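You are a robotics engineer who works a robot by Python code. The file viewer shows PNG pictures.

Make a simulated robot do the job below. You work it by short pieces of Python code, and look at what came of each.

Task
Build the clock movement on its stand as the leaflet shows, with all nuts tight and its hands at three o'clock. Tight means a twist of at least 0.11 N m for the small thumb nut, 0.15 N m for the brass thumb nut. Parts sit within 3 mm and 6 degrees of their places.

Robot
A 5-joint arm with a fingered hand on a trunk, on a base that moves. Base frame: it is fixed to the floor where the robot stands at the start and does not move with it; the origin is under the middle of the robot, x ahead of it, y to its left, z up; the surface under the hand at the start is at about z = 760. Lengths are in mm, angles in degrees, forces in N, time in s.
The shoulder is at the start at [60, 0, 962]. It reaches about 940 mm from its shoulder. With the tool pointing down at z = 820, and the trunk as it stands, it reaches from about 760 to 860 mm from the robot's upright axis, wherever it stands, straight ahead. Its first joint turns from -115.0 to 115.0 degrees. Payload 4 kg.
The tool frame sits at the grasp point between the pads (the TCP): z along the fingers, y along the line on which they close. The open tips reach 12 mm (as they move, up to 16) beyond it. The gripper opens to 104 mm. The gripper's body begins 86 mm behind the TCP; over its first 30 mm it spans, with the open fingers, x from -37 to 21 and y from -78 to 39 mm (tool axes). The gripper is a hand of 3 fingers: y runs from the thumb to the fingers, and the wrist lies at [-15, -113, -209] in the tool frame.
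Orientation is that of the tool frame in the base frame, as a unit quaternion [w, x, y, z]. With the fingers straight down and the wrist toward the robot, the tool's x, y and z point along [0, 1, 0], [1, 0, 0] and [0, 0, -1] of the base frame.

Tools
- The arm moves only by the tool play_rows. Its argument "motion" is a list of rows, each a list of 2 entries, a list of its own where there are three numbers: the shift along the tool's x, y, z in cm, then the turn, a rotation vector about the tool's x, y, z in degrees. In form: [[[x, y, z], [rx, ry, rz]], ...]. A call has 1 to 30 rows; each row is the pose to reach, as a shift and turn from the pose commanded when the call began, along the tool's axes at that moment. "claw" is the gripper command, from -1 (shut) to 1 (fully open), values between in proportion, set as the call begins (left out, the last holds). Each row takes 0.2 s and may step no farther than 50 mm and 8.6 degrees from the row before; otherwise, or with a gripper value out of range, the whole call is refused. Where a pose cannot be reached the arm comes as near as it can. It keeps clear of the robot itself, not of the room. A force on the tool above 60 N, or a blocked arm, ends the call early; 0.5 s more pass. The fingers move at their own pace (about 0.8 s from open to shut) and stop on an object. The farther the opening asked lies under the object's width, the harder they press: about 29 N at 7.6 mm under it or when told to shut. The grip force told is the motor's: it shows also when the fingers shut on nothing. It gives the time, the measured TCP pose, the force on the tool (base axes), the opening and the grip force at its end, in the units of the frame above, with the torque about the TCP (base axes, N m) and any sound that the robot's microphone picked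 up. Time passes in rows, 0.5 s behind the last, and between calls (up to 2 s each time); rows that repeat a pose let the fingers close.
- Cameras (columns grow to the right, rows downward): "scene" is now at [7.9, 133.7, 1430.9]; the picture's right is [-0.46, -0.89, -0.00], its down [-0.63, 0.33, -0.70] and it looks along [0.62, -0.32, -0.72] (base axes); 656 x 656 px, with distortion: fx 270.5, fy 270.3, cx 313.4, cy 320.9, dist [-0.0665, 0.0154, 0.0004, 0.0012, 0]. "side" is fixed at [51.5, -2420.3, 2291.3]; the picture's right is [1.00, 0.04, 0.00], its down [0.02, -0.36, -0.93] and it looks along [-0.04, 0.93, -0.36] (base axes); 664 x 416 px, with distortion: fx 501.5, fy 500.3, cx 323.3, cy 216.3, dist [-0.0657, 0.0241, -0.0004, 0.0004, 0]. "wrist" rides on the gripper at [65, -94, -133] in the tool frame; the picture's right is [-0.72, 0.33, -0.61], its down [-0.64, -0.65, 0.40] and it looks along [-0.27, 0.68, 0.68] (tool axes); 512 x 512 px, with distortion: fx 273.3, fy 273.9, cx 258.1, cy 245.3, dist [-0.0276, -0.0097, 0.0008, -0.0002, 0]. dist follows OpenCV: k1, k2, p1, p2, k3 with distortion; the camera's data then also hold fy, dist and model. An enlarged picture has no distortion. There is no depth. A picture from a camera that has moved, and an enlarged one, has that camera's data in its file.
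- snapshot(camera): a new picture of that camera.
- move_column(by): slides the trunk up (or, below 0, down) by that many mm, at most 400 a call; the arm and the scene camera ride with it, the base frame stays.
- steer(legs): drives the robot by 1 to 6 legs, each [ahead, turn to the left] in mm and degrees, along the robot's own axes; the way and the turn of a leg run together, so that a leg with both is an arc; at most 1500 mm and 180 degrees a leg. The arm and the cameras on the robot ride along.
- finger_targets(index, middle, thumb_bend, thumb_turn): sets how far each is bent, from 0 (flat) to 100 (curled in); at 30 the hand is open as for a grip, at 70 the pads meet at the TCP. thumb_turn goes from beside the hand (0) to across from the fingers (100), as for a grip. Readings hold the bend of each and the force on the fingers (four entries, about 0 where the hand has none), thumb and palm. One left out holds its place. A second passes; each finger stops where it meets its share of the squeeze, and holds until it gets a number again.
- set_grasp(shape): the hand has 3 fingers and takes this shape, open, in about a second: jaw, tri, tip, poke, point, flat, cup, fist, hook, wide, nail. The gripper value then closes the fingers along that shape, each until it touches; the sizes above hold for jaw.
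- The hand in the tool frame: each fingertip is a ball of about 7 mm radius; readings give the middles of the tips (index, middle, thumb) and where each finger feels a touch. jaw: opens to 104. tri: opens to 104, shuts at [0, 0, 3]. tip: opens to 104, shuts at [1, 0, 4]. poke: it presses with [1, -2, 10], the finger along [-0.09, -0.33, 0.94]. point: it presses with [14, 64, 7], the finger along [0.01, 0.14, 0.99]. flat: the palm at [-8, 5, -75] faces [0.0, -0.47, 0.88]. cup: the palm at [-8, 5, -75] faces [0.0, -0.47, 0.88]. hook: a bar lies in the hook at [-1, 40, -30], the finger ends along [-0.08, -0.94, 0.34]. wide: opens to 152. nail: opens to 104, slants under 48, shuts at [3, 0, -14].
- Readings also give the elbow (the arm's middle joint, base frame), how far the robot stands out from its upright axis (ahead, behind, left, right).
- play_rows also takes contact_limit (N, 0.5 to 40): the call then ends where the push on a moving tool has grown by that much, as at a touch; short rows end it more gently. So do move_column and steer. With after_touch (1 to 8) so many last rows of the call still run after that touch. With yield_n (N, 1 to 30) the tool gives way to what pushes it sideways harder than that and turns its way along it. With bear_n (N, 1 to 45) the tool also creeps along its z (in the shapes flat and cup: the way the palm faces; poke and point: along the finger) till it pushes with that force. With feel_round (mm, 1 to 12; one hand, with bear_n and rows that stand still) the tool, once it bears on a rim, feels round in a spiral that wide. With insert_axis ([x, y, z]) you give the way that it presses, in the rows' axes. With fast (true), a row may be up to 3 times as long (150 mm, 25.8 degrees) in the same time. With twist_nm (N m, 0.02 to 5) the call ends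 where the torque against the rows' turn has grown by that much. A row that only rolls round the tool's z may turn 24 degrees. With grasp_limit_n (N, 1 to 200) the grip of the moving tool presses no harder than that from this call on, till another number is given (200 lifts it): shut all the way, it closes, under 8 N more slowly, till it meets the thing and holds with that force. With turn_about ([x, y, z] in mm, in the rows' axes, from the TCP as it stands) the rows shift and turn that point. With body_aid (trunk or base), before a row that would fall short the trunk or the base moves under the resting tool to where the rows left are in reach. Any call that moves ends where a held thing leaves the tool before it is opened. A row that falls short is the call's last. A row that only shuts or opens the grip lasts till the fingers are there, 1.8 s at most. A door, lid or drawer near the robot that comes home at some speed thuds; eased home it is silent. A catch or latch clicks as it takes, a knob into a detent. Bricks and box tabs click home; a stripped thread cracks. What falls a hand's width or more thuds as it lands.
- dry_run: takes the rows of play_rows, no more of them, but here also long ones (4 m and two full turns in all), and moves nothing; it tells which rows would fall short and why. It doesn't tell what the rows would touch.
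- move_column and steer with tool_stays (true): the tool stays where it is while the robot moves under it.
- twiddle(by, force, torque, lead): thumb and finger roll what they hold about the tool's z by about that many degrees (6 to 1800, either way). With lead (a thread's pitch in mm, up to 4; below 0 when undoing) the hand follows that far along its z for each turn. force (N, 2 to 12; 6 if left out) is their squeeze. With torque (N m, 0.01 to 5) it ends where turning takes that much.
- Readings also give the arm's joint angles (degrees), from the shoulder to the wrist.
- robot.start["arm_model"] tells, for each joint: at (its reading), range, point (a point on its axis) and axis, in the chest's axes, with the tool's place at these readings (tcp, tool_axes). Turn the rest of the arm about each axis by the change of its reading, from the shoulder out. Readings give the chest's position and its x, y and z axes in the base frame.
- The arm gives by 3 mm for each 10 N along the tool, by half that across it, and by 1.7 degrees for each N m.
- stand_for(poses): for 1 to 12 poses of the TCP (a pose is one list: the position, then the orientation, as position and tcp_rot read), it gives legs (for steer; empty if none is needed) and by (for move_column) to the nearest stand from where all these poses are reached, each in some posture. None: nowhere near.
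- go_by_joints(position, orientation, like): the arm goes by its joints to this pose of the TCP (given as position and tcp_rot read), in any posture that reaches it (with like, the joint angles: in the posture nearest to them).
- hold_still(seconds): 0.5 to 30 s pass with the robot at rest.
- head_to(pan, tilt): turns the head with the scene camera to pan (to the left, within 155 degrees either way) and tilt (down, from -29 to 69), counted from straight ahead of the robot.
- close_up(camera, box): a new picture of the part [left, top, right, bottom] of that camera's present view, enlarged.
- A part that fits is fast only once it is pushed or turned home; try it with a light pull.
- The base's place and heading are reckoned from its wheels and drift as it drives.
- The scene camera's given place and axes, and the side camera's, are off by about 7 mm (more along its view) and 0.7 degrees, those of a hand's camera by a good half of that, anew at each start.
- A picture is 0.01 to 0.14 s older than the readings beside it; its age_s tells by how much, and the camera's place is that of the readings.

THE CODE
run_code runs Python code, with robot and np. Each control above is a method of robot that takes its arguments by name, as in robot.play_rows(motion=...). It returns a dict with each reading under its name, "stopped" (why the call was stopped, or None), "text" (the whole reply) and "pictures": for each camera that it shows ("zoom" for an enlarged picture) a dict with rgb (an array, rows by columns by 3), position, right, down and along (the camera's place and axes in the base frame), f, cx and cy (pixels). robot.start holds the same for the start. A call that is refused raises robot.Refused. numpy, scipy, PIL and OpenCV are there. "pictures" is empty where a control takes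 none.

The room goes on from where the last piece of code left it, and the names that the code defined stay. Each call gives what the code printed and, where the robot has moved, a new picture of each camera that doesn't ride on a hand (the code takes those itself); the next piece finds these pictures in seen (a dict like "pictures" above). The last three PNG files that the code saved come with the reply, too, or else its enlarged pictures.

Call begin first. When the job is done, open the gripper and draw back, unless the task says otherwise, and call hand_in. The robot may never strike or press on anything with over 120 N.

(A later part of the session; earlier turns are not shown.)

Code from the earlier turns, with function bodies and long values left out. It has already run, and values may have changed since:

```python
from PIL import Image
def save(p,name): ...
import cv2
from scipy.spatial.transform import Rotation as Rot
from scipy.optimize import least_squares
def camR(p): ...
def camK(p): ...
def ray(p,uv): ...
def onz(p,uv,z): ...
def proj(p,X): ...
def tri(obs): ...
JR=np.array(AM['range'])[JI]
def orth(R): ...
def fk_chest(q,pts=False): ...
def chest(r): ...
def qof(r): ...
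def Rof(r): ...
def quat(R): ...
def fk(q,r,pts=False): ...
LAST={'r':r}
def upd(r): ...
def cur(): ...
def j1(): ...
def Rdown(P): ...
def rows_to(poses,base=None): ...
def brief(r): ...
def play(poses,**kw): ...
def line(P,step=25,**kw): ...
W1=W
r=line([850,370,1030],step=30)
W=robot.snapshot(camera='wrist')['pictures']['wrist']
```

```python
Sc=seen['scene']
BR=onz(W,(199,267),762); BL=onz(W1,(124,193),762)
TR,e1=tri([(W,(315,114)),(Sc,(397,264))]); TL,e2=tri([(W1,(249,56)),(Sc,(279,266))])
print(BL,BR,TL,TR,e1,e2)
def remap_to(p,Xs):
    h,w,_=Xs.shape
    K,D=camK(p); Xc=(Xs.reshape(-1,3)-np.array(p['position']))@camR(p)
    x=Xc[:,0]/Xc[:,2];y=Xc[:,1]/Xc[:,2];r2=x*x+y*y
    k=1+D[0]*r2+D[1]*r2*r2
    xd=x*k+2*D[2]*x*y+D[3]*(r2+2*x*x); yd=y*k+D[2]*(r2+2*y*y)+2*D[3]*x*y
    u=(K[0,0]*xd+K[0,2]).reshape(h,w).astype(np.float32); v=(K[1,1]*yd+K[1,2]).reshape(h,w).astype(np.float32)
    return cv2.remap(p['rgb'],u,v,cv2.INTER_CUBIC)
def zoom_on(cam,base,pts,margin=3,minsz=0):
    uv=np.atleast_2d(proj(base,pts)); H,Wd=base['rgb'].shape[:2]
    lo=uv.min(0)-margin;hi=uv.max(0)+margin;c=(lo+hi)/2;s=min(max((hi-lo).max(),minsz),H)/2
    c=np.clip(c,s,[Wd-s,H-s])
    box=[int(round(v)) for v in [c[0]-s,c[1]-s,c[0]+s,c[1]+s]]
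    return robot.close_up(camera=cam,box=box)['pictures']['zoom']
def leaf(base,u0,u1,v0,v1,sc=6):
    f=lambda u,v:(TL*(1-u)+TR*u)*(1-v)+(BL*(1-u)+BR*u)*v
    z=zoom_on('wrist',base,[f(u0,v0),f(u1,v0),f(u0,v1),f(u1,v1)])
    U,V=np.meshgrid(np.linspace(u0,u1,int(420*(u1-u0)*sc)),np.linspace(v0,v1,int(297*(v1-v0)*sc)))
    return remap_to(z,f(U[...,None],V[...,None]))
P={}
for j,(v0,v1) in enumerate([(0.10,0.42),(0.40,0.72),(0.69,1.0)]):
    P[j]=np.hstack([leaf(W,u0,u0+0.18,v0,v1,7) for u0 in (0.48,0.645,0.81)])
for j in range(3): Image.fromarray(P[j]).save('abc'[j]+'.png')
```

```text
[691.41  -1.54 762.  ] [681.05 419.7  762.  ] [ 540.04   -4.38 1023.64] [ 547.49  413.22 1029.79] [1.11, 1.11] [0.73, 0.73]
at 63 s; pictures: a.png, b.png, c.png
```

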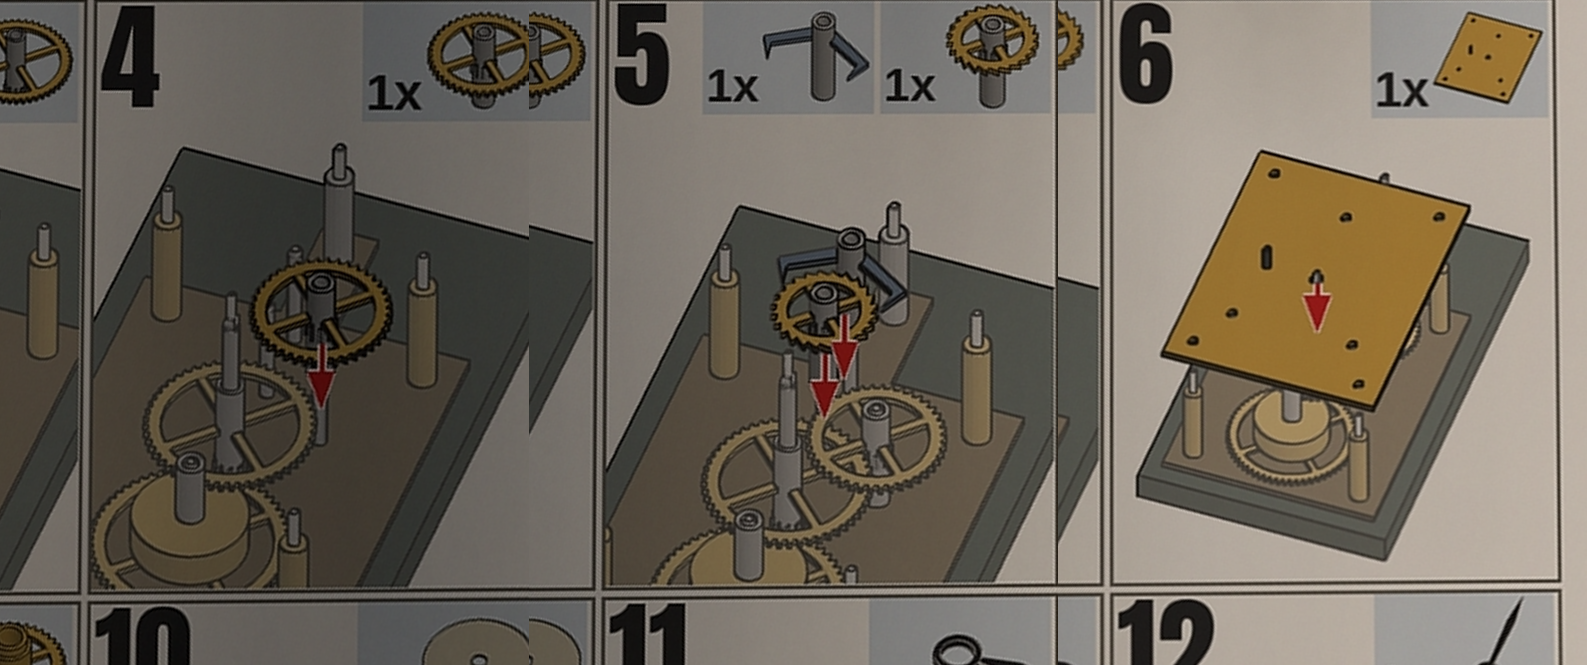

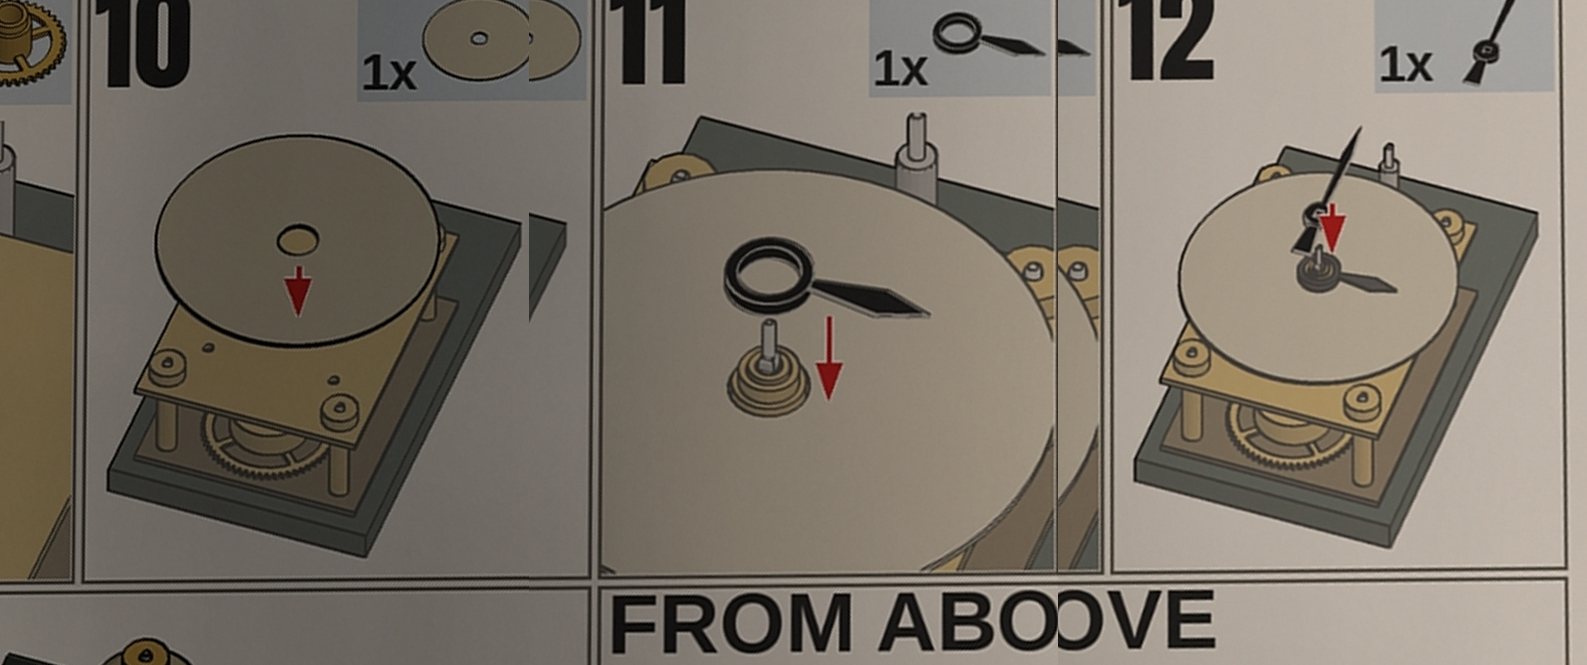

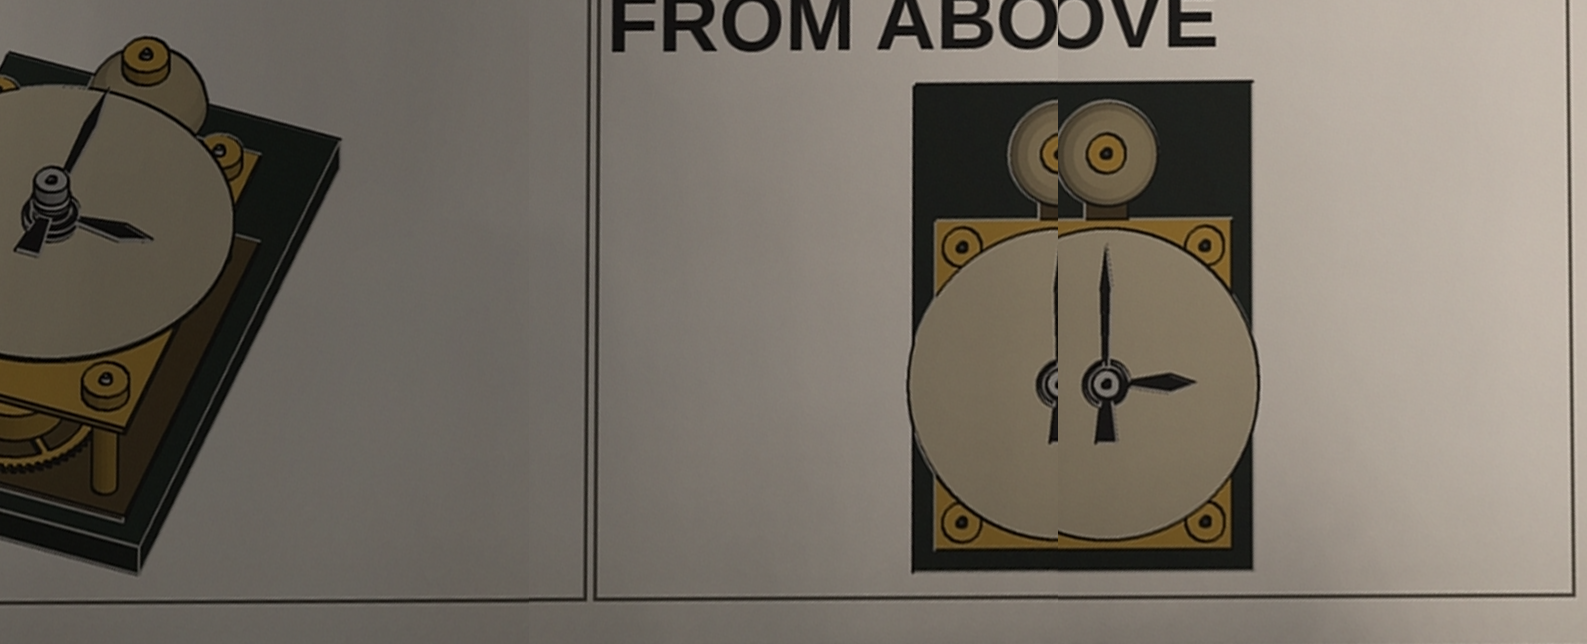

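```python
Pr=P
r=line([850,200,1030],step=30); brief(r)
W=robot.snapshot(camera='wrist')['pictures']['wrist']
P={}
for j,(v0,v1) in enumerate([(0.10,0.41),(0.38,0.69),(0.67,0.98)]):
    P[j]=np.hstack([leaf(W,u0,u0+0.163,v0,v1,8) for u0 in (0.015,0.178,0.341)])
for j in range(3): Image.fromarray(P[j]).save('abc'[j]+'.png')
for j in range(3): Image.fromarray(P[j]).save('leafL%d.jpg'%j); Image.fromarray(Pr[j]).save('leafR%d.jpg'%j)
```

```text
t 64.5 pos [849.4, 201.5, 1030.2] F [-0.4, 0.4, -1.2] M [0.01, 0.02, 0.01] w 103.7 gf 0.0 q [ -7.    6.7 106.8  29.5  -0.4] stop None
at 65 s; pictures: scene, side, a.png, b.png, c.png
```

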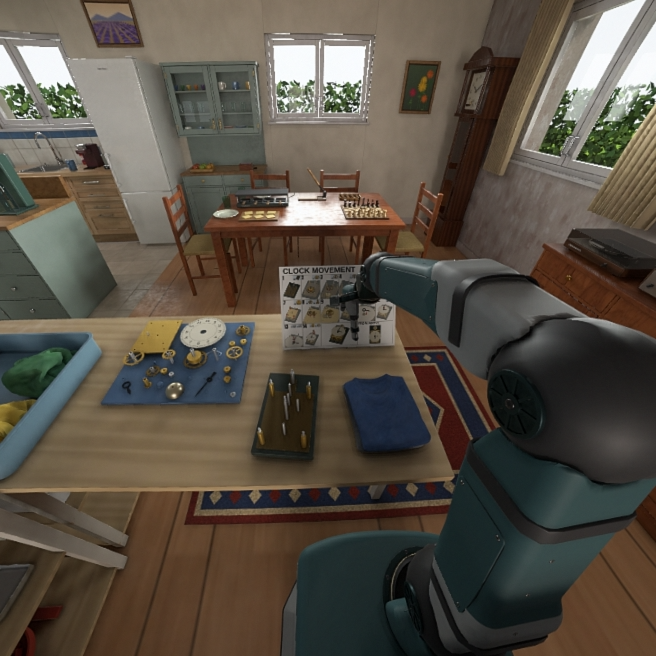

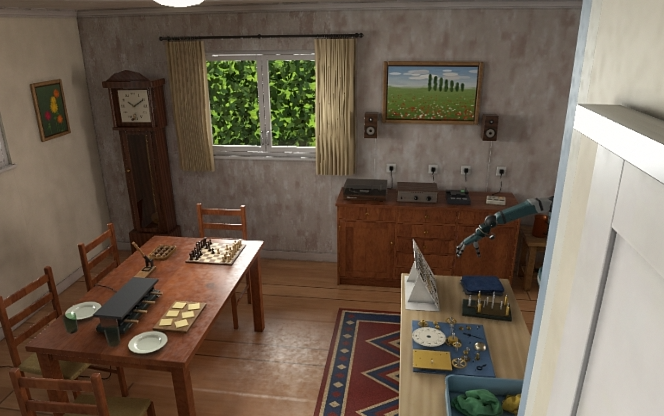

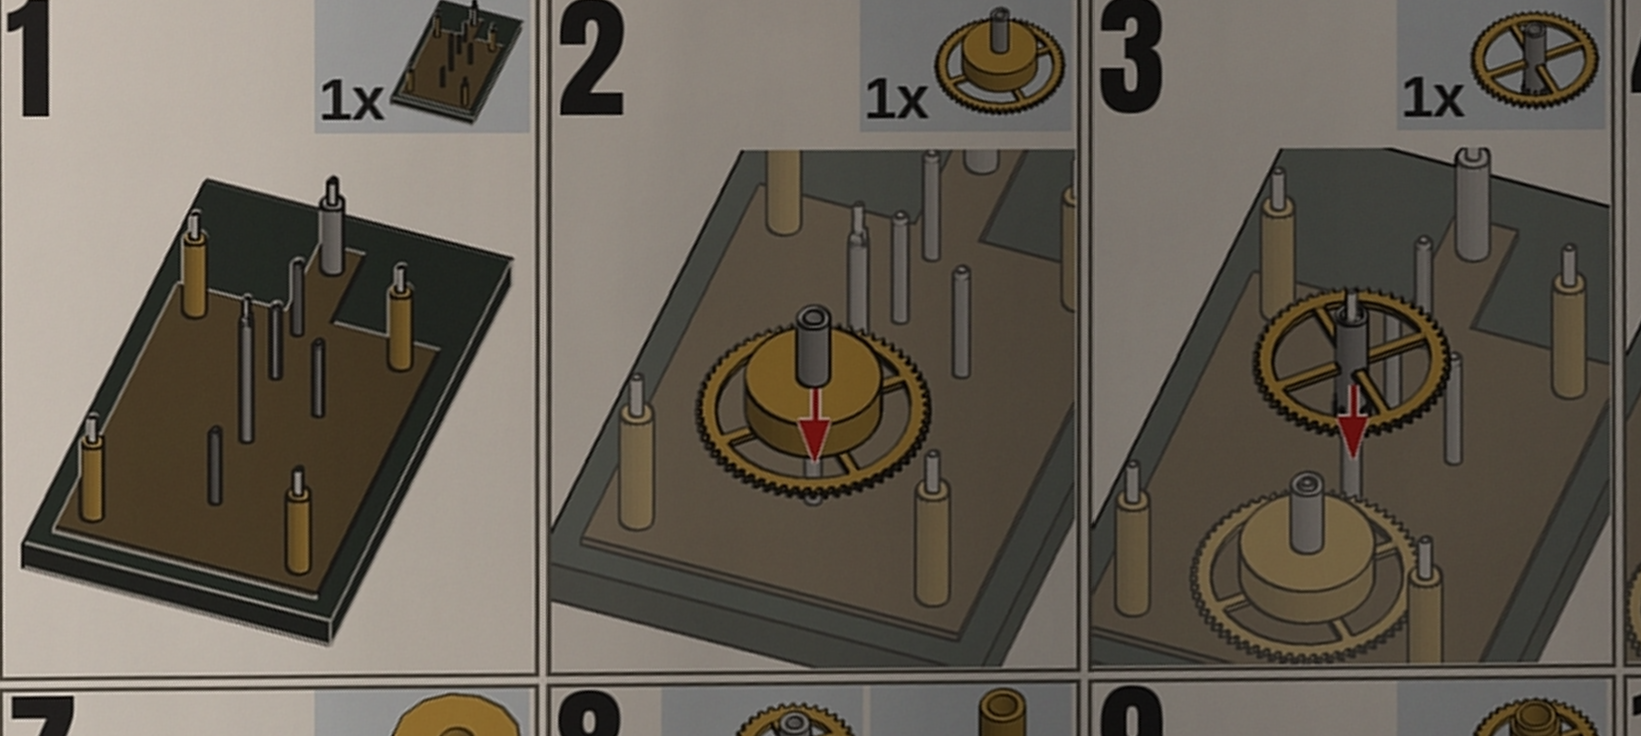

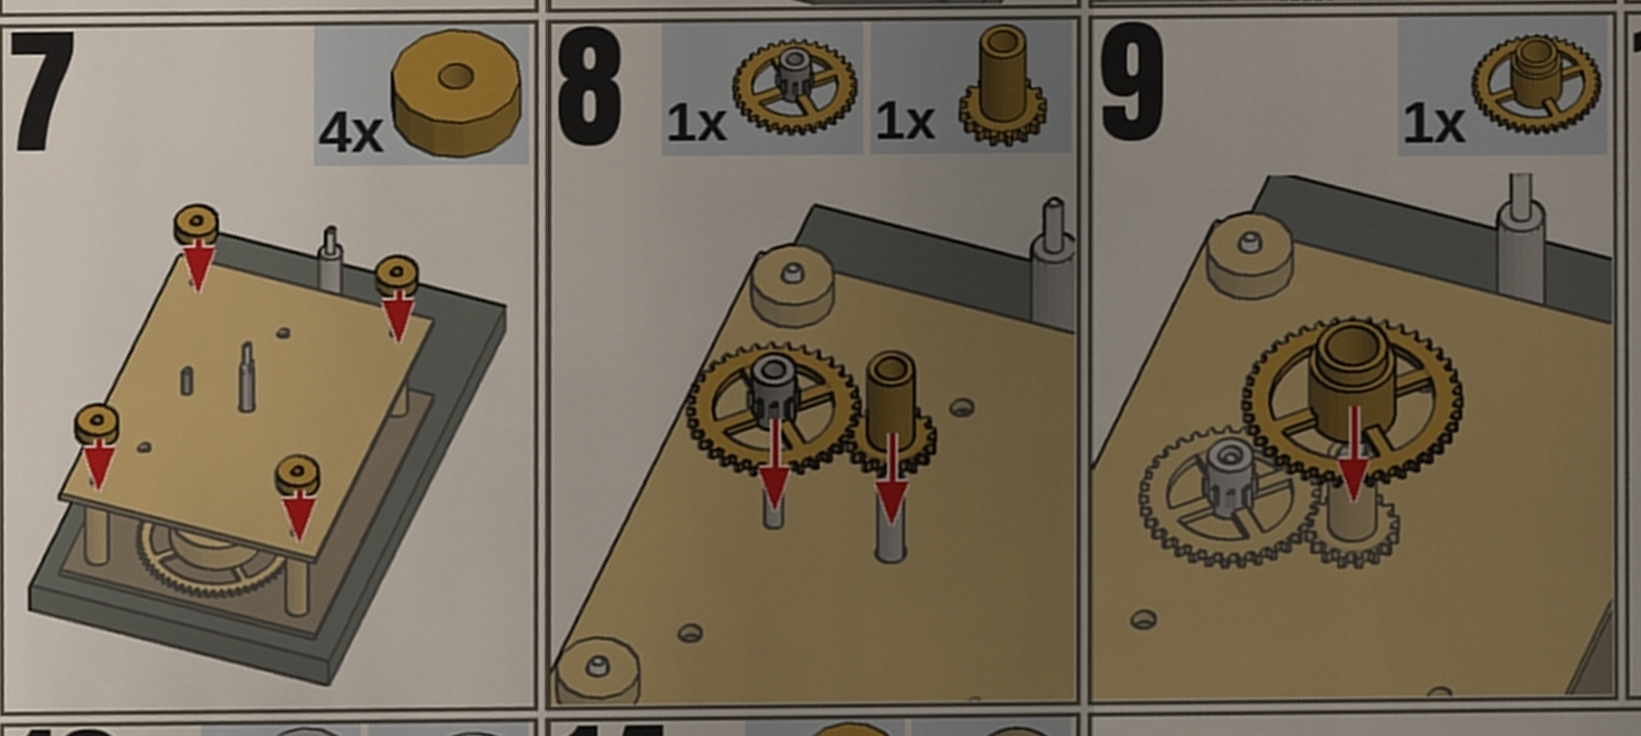

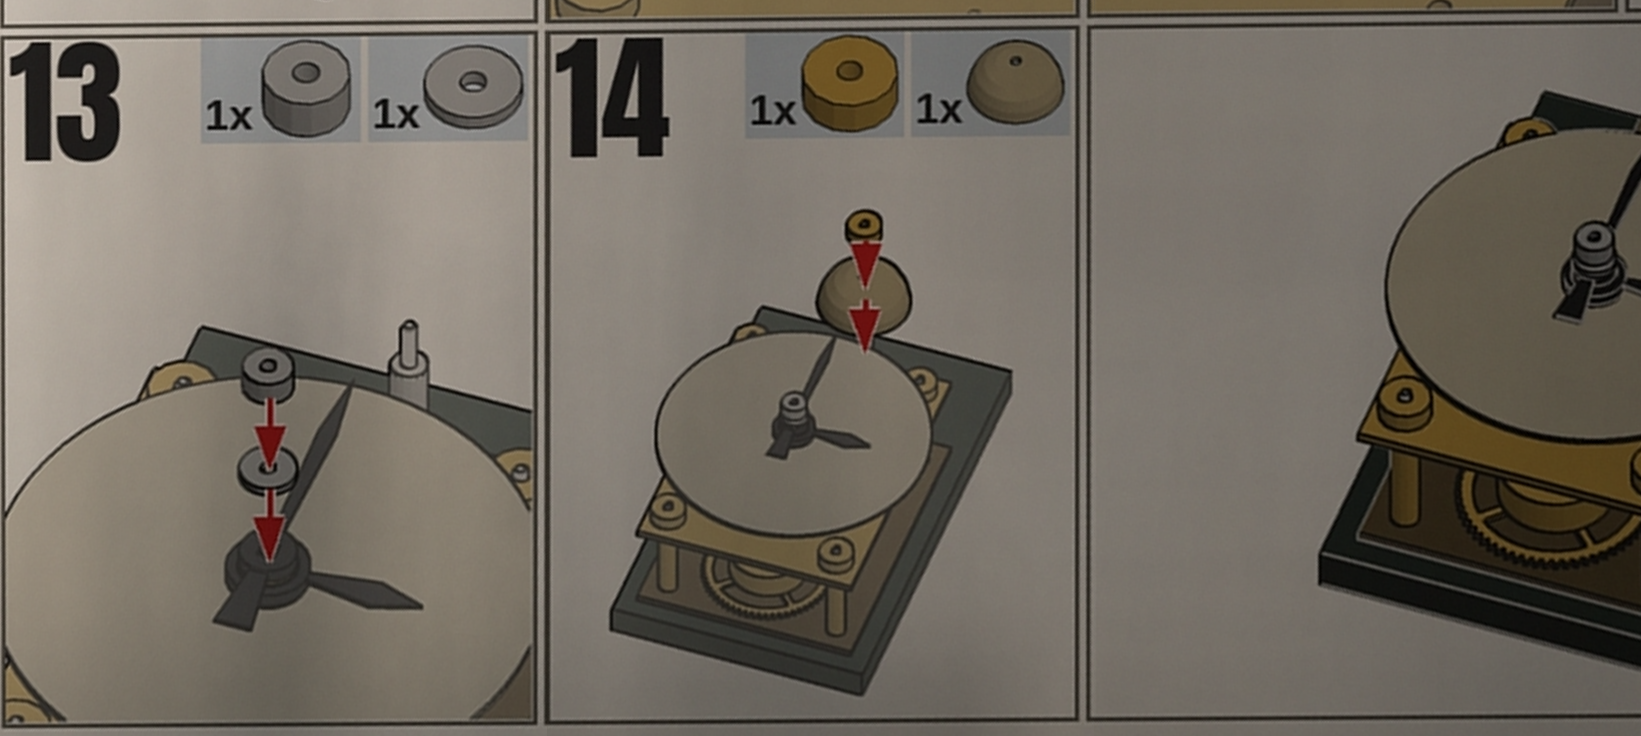

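```python
Sc=seen['scene']
for n,uv in dict(edgeR=(454,480),edgeL=(5,489),farR=(396,313),farL=(5,319),matNR=(240,403),matNL=(102,404),matFR=(255,322),matFL=(148,321),standNL=(251,458),standNR=(313,460),bin=(100,337),bin2=(8,478)).items(): print(n,onz(Sc,uv,760))
print('legs',onz(Sc,(377,497),0),onz(Sc,(126,540),0),onz(Sc,(124,566),0))
r=upd(robot.head_to(pan=50,tilt=50))
print(r['text'])
```

```text
edgeR [1164.41  453.35  760.  ]
edgeL [1168.52 -675.13  760.  ]
farR [488.73 479.11 760.  ]
farL [  480.98 -1282.18   760.  ]
matNR [ 922.9  -120.42  760.  ]
matNL [ 924.23 -562.74  760.  ]
matFR [ 533.51 -126.66  760.  ]
matFL [ 514.33 -592.69  760.  ]
standNL [1092.24  -62.44  760.  ]
standNR [1100.47  101.14  760.  ]
bin [ 611.14 -752.12  760.  ]
bin2 [1143.29 -689.57  760.  ]
legs [976.77 416.46   0.  ] [1135.65 -742.39    0.  ] [1225.09 -707.62    0.  ]
clock: 66.1
position: [849.8, 202.4, 1029.0]
tcp_rot: [0.0, 0.742, -0.67, -0.002]
ft_force: [-0.2, 0.0, 0.4]
moment: [0.0, 0.0, 0.02]
grip_width: 103.7
grip_force: 0.1
shape: jaw
bend: [30.0, 30.0, 30.0, 97.0]
finger forces: [0.0, 0.0, 0.1, 0.1, 0.0, 0.1]
fingertips: [[4.8, 57.3, 2.2], [-11.1, 59.3, 3.3], [-0.1, -59.0, 2.5]]
joint angles: [-7.1, 6.7, 0.0, 106.8, 0.0, 29.5, -0.3]
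elbow: [1298.1, 262.6, 1340.8]
trunk travel left (down, up): [-524.0, 466.0]
robot x, y, heading: [1439.7, 268.4, 178.4]
stands out: [662.0, 286.0, 326.0, 326.0]
chest position: [1436.0, 266.3, 1012.0]
chest axes: [[-0.9997, 0.0264, 0.0], [-0.0264, -0.9997, -0.0001], [0.0, -0.0001, 1.0]]
head pan, tilt: [50.1, 50.0]
at 66 s; pictures: scene, side
```

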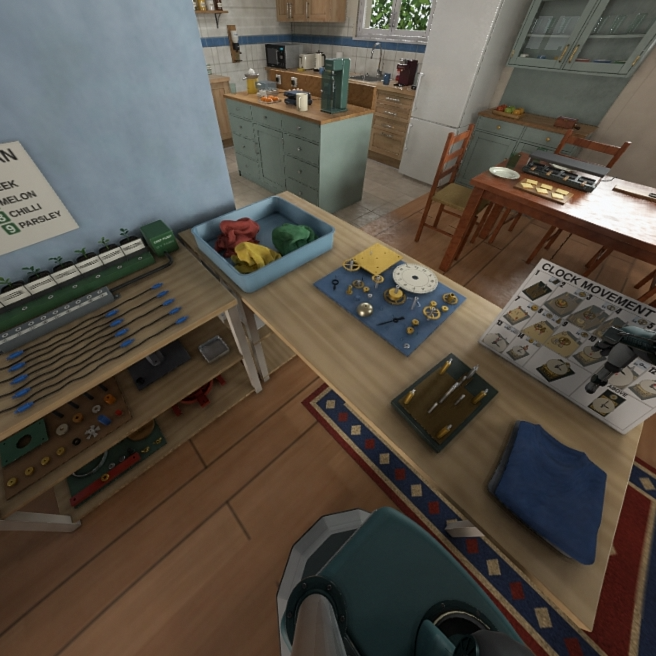

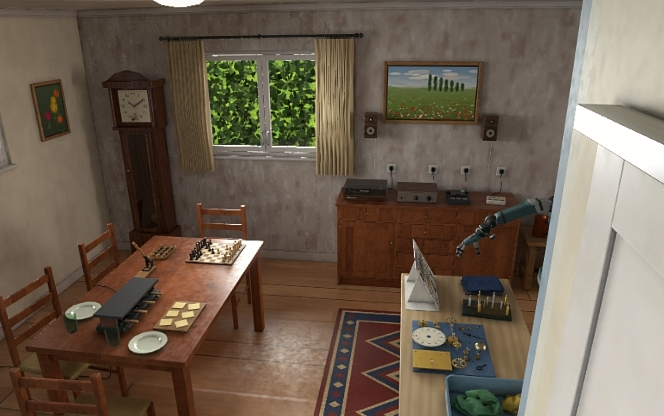

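```python
def ik2(rad,dz):
    # wrist at rad-113.4, dz+209.25 relative to the shoulder
    L1=np.hypot(158.5,302.4);L2=np.hypot(354.3,40.9)
    x=rad-113.4;z=dz+209.25;d=np.hypot(x,z)
    if d>L1+L2 or d<20: return None
    q4=np.degrees(np.arccos((d*d-L1*L1-L2*L2)/(2*L1*L2)))
    a=np.degrees(np.arctan2(x,z)-np.arctan2(L2*np.sin(np.radians(q4)),L1+L2*np.cos(np.radians(q4))))
    a0=np.degrees(np.arctan2(158.5,302.4)); b0=np.degrees(np.arctan2(354.3,-40.9))-a0
    q2=a-a0+21.22; q4=q4-b0+81.24; q6=143.1-q2-q4
    return np.array([q2,q4,q6])
for sh in [960,1010,1060,1110,1160,1210]:
    out=[]
    for z in [775,850,950]:
        ok=[rr for rr in range(150,830,5) if (q:=ik2(rr,z-sh)) is not None and -16<q[0]<150 and 14<q[1]<144 and abs(q[2])<112]
        out.append((z,min(ok),max(ok)))
    print(sh,out)
Sc=seen['scene']
print('rug',onz(Sc,(303,403),0),onz(Sc,(470,570),0),'t2',onz(Sc,(238,300),760),onz(Sc,(5,435),760),onz(Sc,(260,392),0),onz(Sc,(78,527),0))
```

```text
960 [(775, 400, 810), (850, 385, 800), (950, 390, 780)]
1010 [(775, 400, 810), (850, 400, 805), (950, 365, 795)]
1060 [(775, 390, 805), (850, 400, 810), (950, 385, 800)]
1110 [(775, 375, 795), (850, 395, 805), (950, 400, 805)]
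1160 [(775, 340, 785), (850, 385, 800), (950, 400, 810)]
1210 [(775, 290, 770), (850, 360, 790), (950, 395, 805)]
rug [1067.42 -478.54    0.  ] [1026.08  542.42    0.  ] t2 [1183.92 -678.73  760.  ] [1926.22 -666.82  760.  ] [1213.66 -696.05    0.  ] [2223.15 -690.31    0.  ]
at 66 s; pictures: none, as the robot has not moved
```

```python
r=upd(robot.move_column(by=90)); brief(r)
r=line([940,280,1120],step=30); brief(r)
r=upd(robot.steer(legs=[[0,92]])); print(r['stopped'],r['robot x, y, heading'])
x,y,h=r['robot x, y, heading']
r=upd(robot.steer(legs=[[0,((271-h+180)%360)-180],[470,0]])); print(r['stopped'],r['robot x, y, heading'])
x,y,h=r['robot x, y, heading']
r=upd(robot.steer(legs=[[0,((178-h+180)%360)-180]])); print(r['stopped'],r['robot x, y, heading'])
r=upd(robot.head_to(pan=-10,tilt=50)); print(r['text'])
```

```text
t 67.8 pos [849.7, 201.3, 1118.4] F [1.1, 0.7, 0.1] M [-0.01, -0.02, 0.01] w 103.7 gf 0.0 q [ -7.1   6.6 106.7  29.7  -0.3] stop None
t 69.1 pos [940.8, 280.8, 1121.3] F [0.6, 0.0, -0.3] M [-0.01, 0.0, -0.01] w 103.7 gf 0.1 q [  2.1  -9.1 123.1  29.1  -0.1] stop None
None [1438.9, 266.4, -90.0]
None [1451.2, -205.0, -87.8]
None [1449.1, -206.4, -179.5]
clock: 82.8
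position: [952.8, -212.3, 1122.0]
tcp_rot: [0.001, -0.698, 0.716, -0.001]
ft_force: [0.3, -0.9, 0.5]
moment: [0.02, 0.01, 0.01]
grip_width: 103.7
grip_force: 0.1
shape: jaw
bend: [30.0, 30.0, 30.0, 97.0]
finger forces: [0.0, 0.1, 0.0, 0.0, 0.1, 0.0]
fingertips: [[4.8, 57.3, 2.2], [-11.1, 59.3, 3.3], [-0.1, -59.0, 2.5]]
joint angles: [2.1, -9.0, 0.0, 123.0, 0.0, 29.1, -0.1]
elbow: [1404.4, -209.6, 1440.8]
trunk travel left (down, up): [-614.0, 376.0]
robot x, y, heading: [1449.1, -206.4, -179.4]
stands out: [572.0, 286.0, 326.0, 326.0]
chest position: [1448.9, -208.1, 1100.6]
chest axes: [[-0.9999, -0.0114, 0.0], [0.0114, -0.9999, -0.0001], [0.0, -0.0001, 1.0]]
head pan, tilt: [-10.0, 50.0]
at 83 s; pictures: scene, side
```

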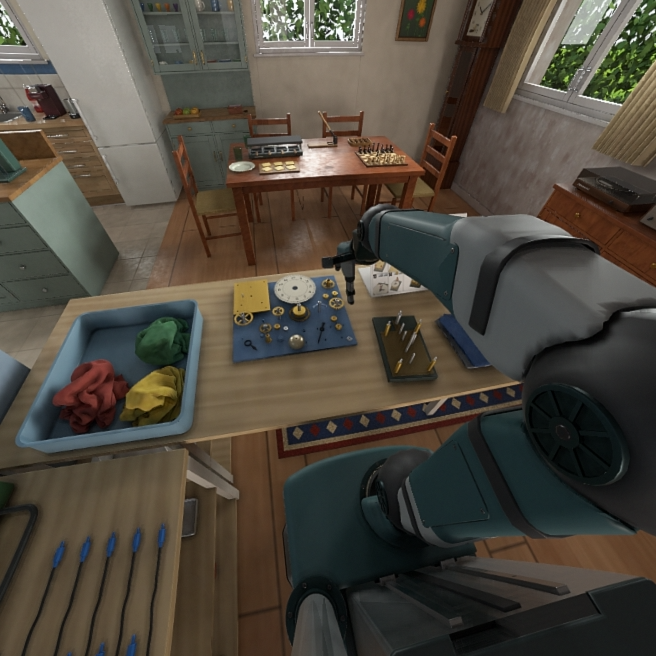

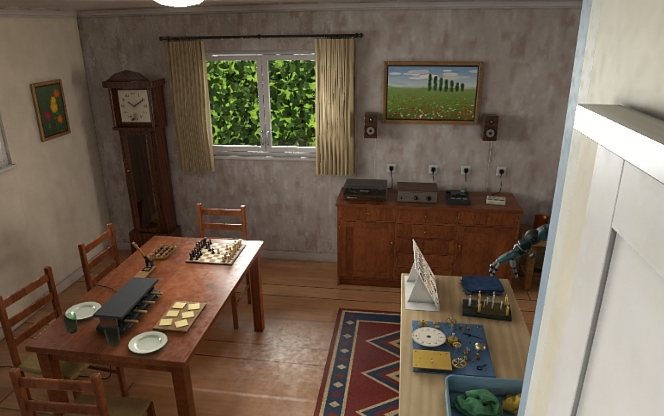

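```python
Sc=seen['scene']
print(onz(Sc,(233,362),765),onz(Sc,(357,344),765),onz(Sc,(233,284),765),onz(Sc,(335,274),765),'stand',onz(Sc,(389,381),760),onz(Sc,(438,378),760))
def snap():
    r=robot.snapshot(camera='wrist'); p=r['pictures']['wrist']; p['tcp']=cur(); return p
r=line([860,-270,960],step=30); brief(r)
r=upd(robot.hold_still(seconds=0.5)); brief(r)
W=snap(); save(W,'a.png')
print({k:v for k,v in W.items() if k!='rgb'})
p,R=cur(); print(R.T@(W['position']-p), R.T@camR(W))
```

```text
[ 906.95 -559.49  765.  ] [ 902.47 -120.59  765.  ] [ 504.38 -570.33  765.  ] [ 513.15 -116.26  765.  ] stand [1060.22  -54.22  760.  ] [1078.12  111.52  760.  ]
t 84.6 pos [858.7, -269.3, 961.1] F [1.0, -0.3, -0.1] M [0.01, 0.03, 0.0] w 103.7 gf 0.0 q [ -4.3  20.2 117.2   5.6  -0.5] stop None
t 85.1 pos [858.9, -269.5, 961.1] F [-0.7, -0.1, -0.5] M [0.02, 0.05, 0.01] w 103.7 gf 0.1 q [ -4.3  20.1 117.4   5.5  -0.5] stop None
{'position': array([ 960.1, -325.5, 1092.5]), 'right': array([-0.39,  0.68,  0.62]), 'down': array([ 0.59,  0.7 , -0.4 ]), 'along': array([-0.71,  0.21, -0.68]), 'f': 273.3, 'cx': 258.1, 'cy': 245.3, 'fy': 273.9, 'dist': array([-0.03, -0.01,  0.  , -0.  ,  0.  ]), 'model': 'radial', 'age_s': 0.105, 'tcp': (array([ 858.9, -269.5,  961.1]), array([[ 0.09, -1.  , -0.  ],
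       [-1.  , -0.09,  0.01],
       [-0.01,  0.  , -1.  ]]))}
[  64.56  -95.11 -132.02] [[-0.72 -0.64 -0.27]
 [ 0.33 -0.65  0.68]
 [-0.61  0.4   0.68]]
at 85 s; pictures: scene, side, a.png
```

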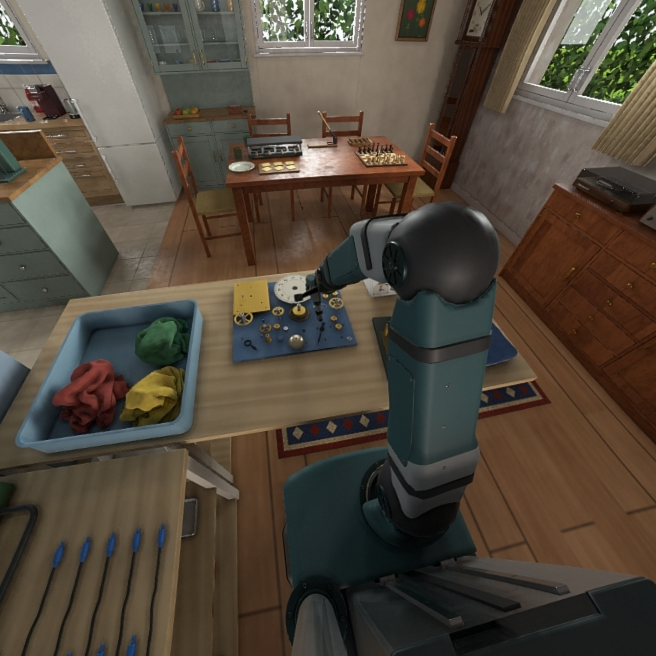

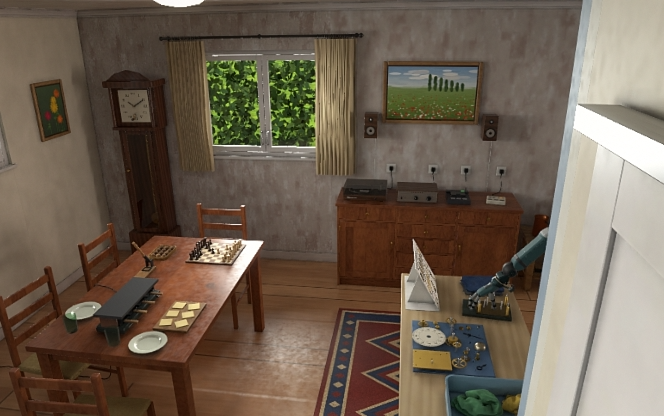

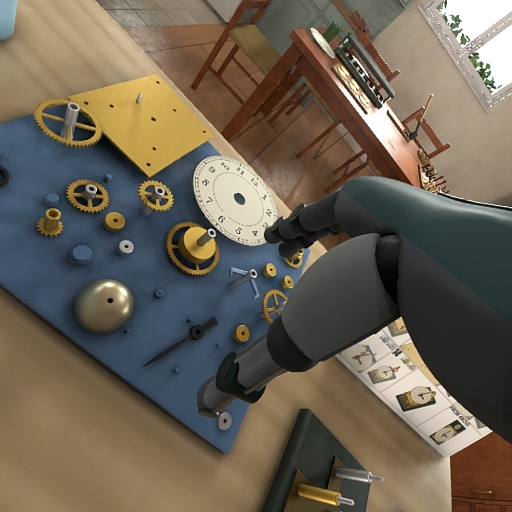

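```python
for i in range(3):
    r=upd(robot.hold_still(seconds=0.5)); o=robot.snapshot(camera='wrist'); w=o['pictures']['wrist']; p,R=cur()
    print(r['position'],r['tcp_rot'],w['position'],np.round(w['along'],4).tolist(),R.T@(w['position']-p), list(o.keys())[:6])
def upview(base,X,size,n=700,cam='wrist'):
    """virtual camera at the same place, looking at X, world-up upright; size = field in mm at X"""
    X=np.array(X,float);o=np.array(base['position'],float);a=X-o;d=np.linalg.norm(a);a/=d
    rt=np.cross(a,[0,0,1.]);rt/=np.linalg.norm(rt);dn=np.cross(a,rt)
    cs=[X+rt*s*size/2+dn*t*size/2 for s in(-1,1) for t in(-1,1)]
    z=zoom_on(cam,base,cs,margin=1)
    g=(np.arange(n)-(n-1)/2)*size/n;U,V=np.meshgrid(g,g)
    img=remap_to(z,X+U[...,None]*rt+V[...,None]*dn)
    return dict(rgb=img,position=o,right=rt,down=dn,along=a,f=d*n/size,cx=(n-1)/2,cy=(n-1)/2,zoom=z)
W=snap()
A=[upview(W,onz(W,uv,780),130) for uv in [(70,130),(100,215),(190,250),(260,290),(110,300),(185,345)]]
def sheet(vs,name,cols=3):
    ims=[v['rgb'] if isinstance(v,dict) else v for v in vs]
    while len(ims)%cols: ims.append(np.zeros_like(ims[0]))
    Image.fromarray(np.vstack([np.hstack(ims[i:i+cols]) for i in range(0,len(ims),cols)])).save(name)
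sheet(A[:2],'a.png',2);sheet(A[2:4],'b.png',2);sheet(A[4:],'c.png',2)
```

```text
[858.9, -269.4, 961.1] [-0.001, 0.74, -0.673, -0.003] [ 960.1 -325.5 1092.5] [-0.7072, 0.2063, -0.6762] [  64.66  -95.1  -132.02] ['stopped', 'text', 'taken', 'pictures']
[858.9, -269.4, 961.2] [-0.001, 0.74, -0.673, -0.003] [ 960.1 -325.5 1092.5] [-0.7072, 0.2063, -0.6762] [  64.66  -95.1  -131.92] ['stopped', 'text', 'taken', 'pictures']
[858.9, -269.4, 961.1] [-0.001, 0.74, -0.673, -0.003] [ 960.1 -325.5 1092.5] [-0.7071, 0.2063, -0.6762] [  64.66  -95.1  -132.02] ['stopped', 'text', 'taken', 'pictures']
at 87 s; pictures: scene, side, a.png, b.png, c.png
```

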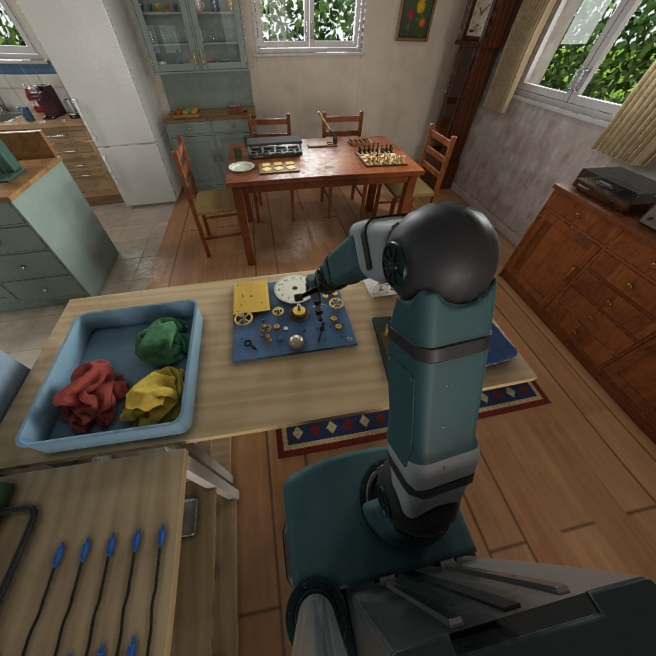

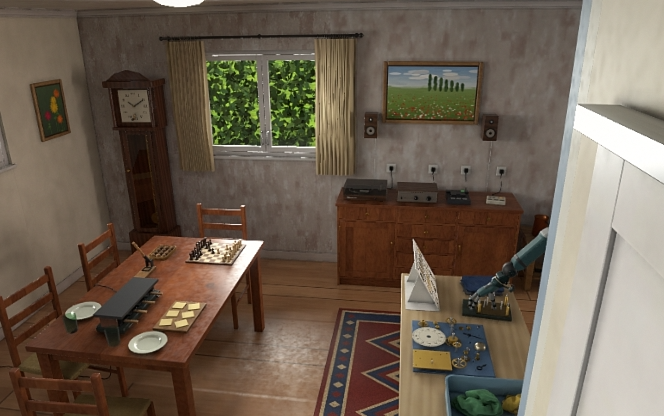

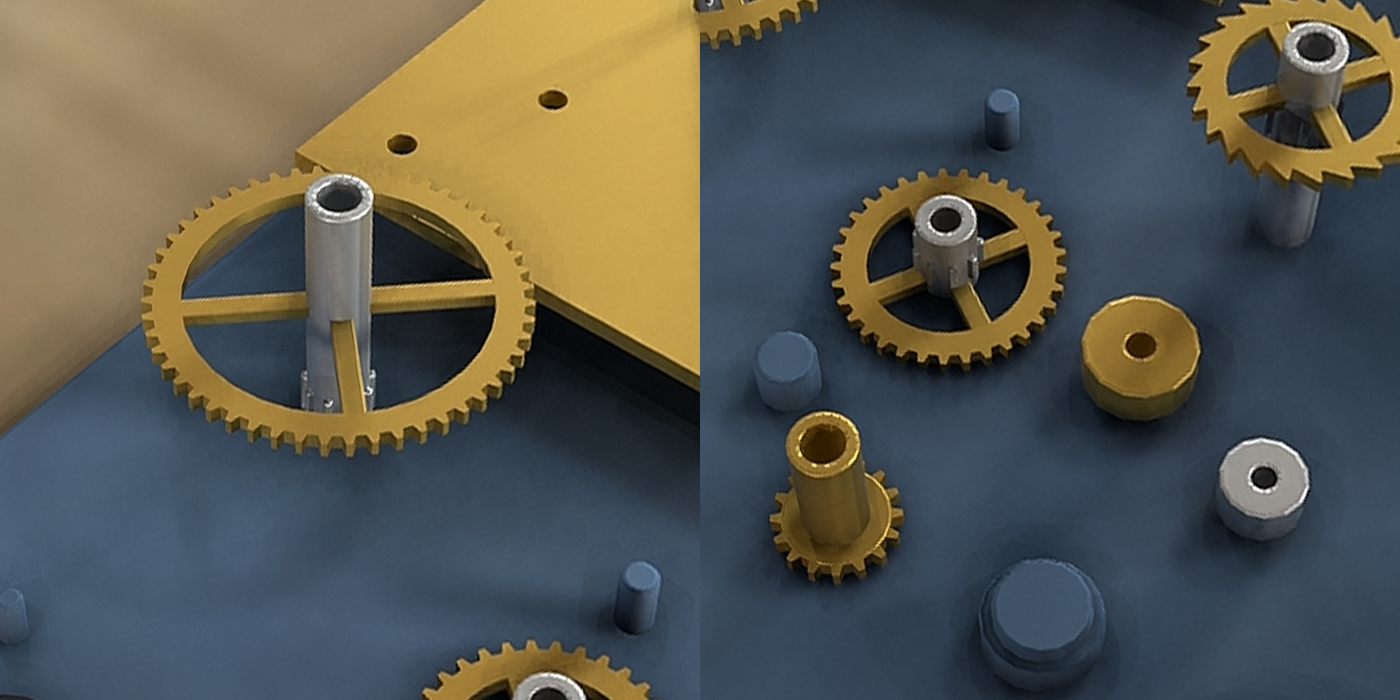

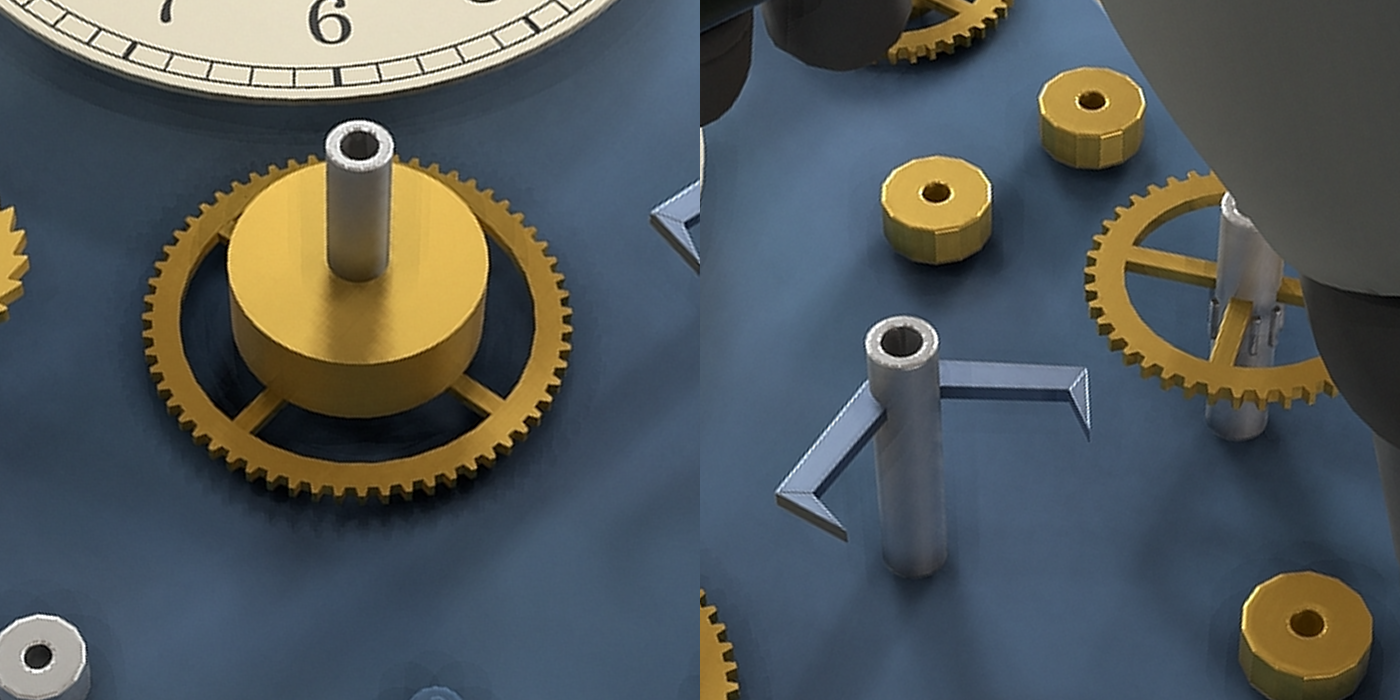

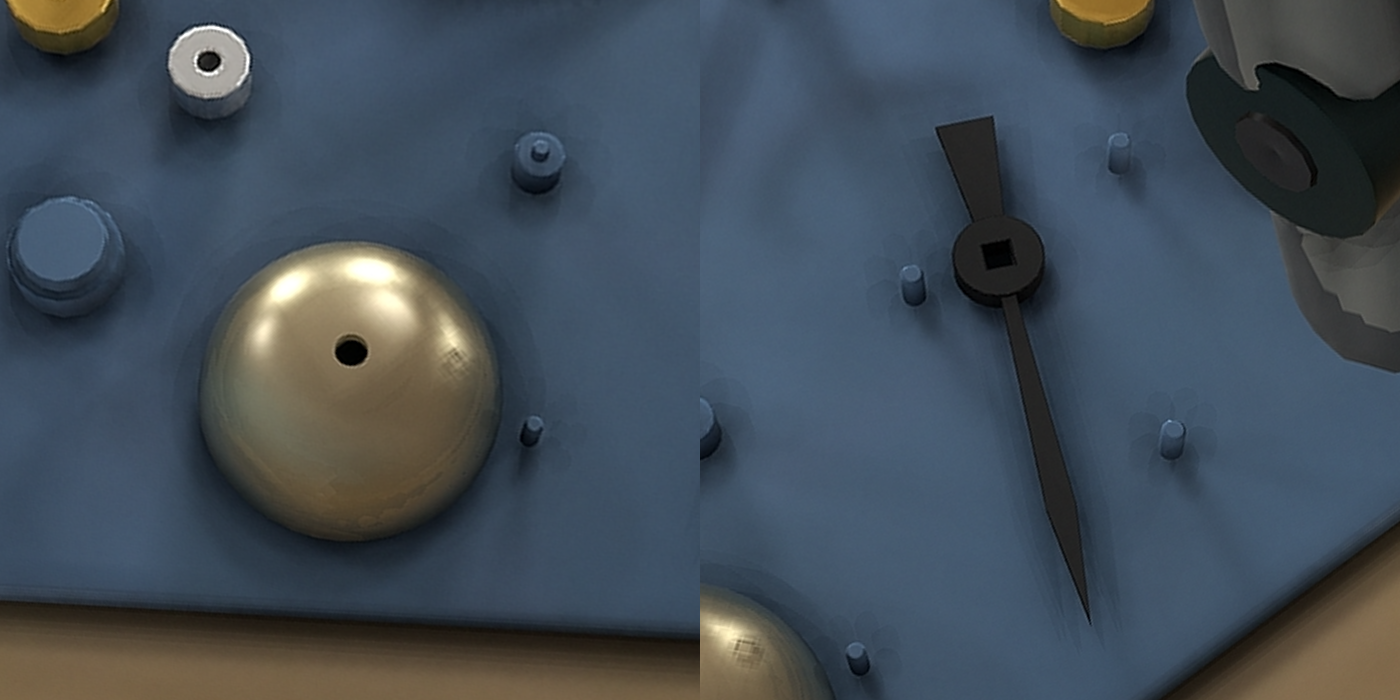

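```python
def fkc(q):
    """FK corrected by the present reading's offset"""
    r=LAST['r'];p,R=cur();pf,Rf=fk(qof(r),r);p1,R1=fk(q,r)
    return p1+(p-pf), R1@Rf.T@R
def ikq(P,pitch=143.1,roll=0.,q0=None):
    q0=qof(LAST['r']) if q0 is None else q0
    def f(x):
        q=np.array([x[0],x[1],x[2],pitch-x[1]-x[2],roll]); return fkc(q)[0]-P
    s=least_squares(f,q0[:3]); x=s.x
    q=np.array([x[0],x[1],x[2],pitch-x[1]-x[2],roll])
    assert np.abs(s.fun).max()<0.5 and (q>JR[:,0]+1).all() and (q<JR[:,1]-1).all(),(q,s.fun)
    return q
def jmove(q1,step=30,ang=6,**kw):
    q0=qof(LAST['r']);n=1
    while True:
        poses=[fkc(q0+(q1-q0)*(i+1)/n) for i in range(n)];pp=[cur()]+poses
        if max(np.linalg.norm(a[0]-b[0]) for a,b in zip(pp,pp[1:]))<step and max(np.degrees(Rot.from_matrix(a[1].T@b[1]).magnitude()) for a,b in zip(pp,pp[1:]))<ang: break
        n+=1
    for i in range(0,n,30):
        r=play(poses[i:i+30],**kw)
        if r['stopped']: print('STOP',r['stopped']);break
    return r
DC=onz(W,(240,198),790); print(DC)
CAL=[]
for P,pitch,roll in [([800,-250,930],143,0),([740,-230,920],143,0),([760,-300,940],160,0),([720,-270,940],170,20),([760,-200,950],150,-25),([800,-330,950],143,35),([700,-200,950],175,-20),([820,-260,930],125,10),([880,-300,960],130,-10),([680,-300,950],165,45),([720,-160,950],143,-45),([800,-250,1020],155,0)]:
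    try: q=ikq(np.array(P,float),pitch,roll)
    except AssertionError as e: print('skip',e);continue
    r=jmove(q); r=upd(robot.hold_still(seconds=0.5))
    w=snap(); uv=proj(w,DC)
    z=zoom_on('wrist',w,[DC+[a,b,0] for a in(-75,75) for b in(-75,75)])
    CAL.append((w,z,r)); p,R=cur(); print(r['position'],qof(r),uv,R.T@(w['position']-p))
sheet([c[1] for c in CAL],'a.png',4)
```

```text
[ 594.22 -306.84  790.  ]
[801.8, -250.2, 929.1] [ -2.   31.  106.    6.2   0.2] [221.16 192.35] [  65.04  -94.32 -133.38]
[741.0, -231.7, 919.6] [ 0.  39.8 92.2 10.8  0. ] [188.93 199.05] [  65.38  -95.3  -130.47]
[759.1, -299.7, 939.1] [-6.2 44.2 75.8 40.1  0.2] [267.27 207.52] [  64.59  -92.86 -132.27]
[718.2, -269.4, 940.4] [-2.4 58.6 48.7 62.7 20. ] [220.54 177.88] [  66.38  -94.04 -129.79]
[761.3, -197.8, 949.6] [  1.5  36.9  88.9  24.2 -25.3] [218.95 166.27] [  65.36  -94.72 -132.11]
[802.1, -329.1, 950.4] [ -7.9  29.4 106.2   7.5  35.2] [245.63 216.76] [  66.02  -94.11 -131.8 ]
skip (array([  1.47,  76.64,  12.31,  86.05, -20.  ]), array([14.81, -0.16, -1.75]))
[818.6, -263.5, 930.3] [ -2.8  27.9 122.6 -25.4   9.9] [193.29 236.46] [  65.03  -94.61 -132.07]
[879.8, -299.1, 961.8] [ -8.4  16.6 129.5 -16.2  -9.9] [235.82 249.47] [  64.79  -92.93 -132.1 ]
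[680.6, -301.0, 948.1] [-3.9 61.  43.5 60.9 44.9] [211.74 227.26] [  64.82  -94.56 -133.28]
[719.2, -160.4, 952.9] [  3.6  40.2  84.9  18.2 -44.9] [198.26 141.86] [  64.74  -94.16 -132.31]
[801.3, -249.5, 1019.1] [-1.8 28.1 90.3 37.  -0.1] [218.45 189.74] [  63.7   -95.07 -131.56]
at 113 s; pictures: scene, side
```

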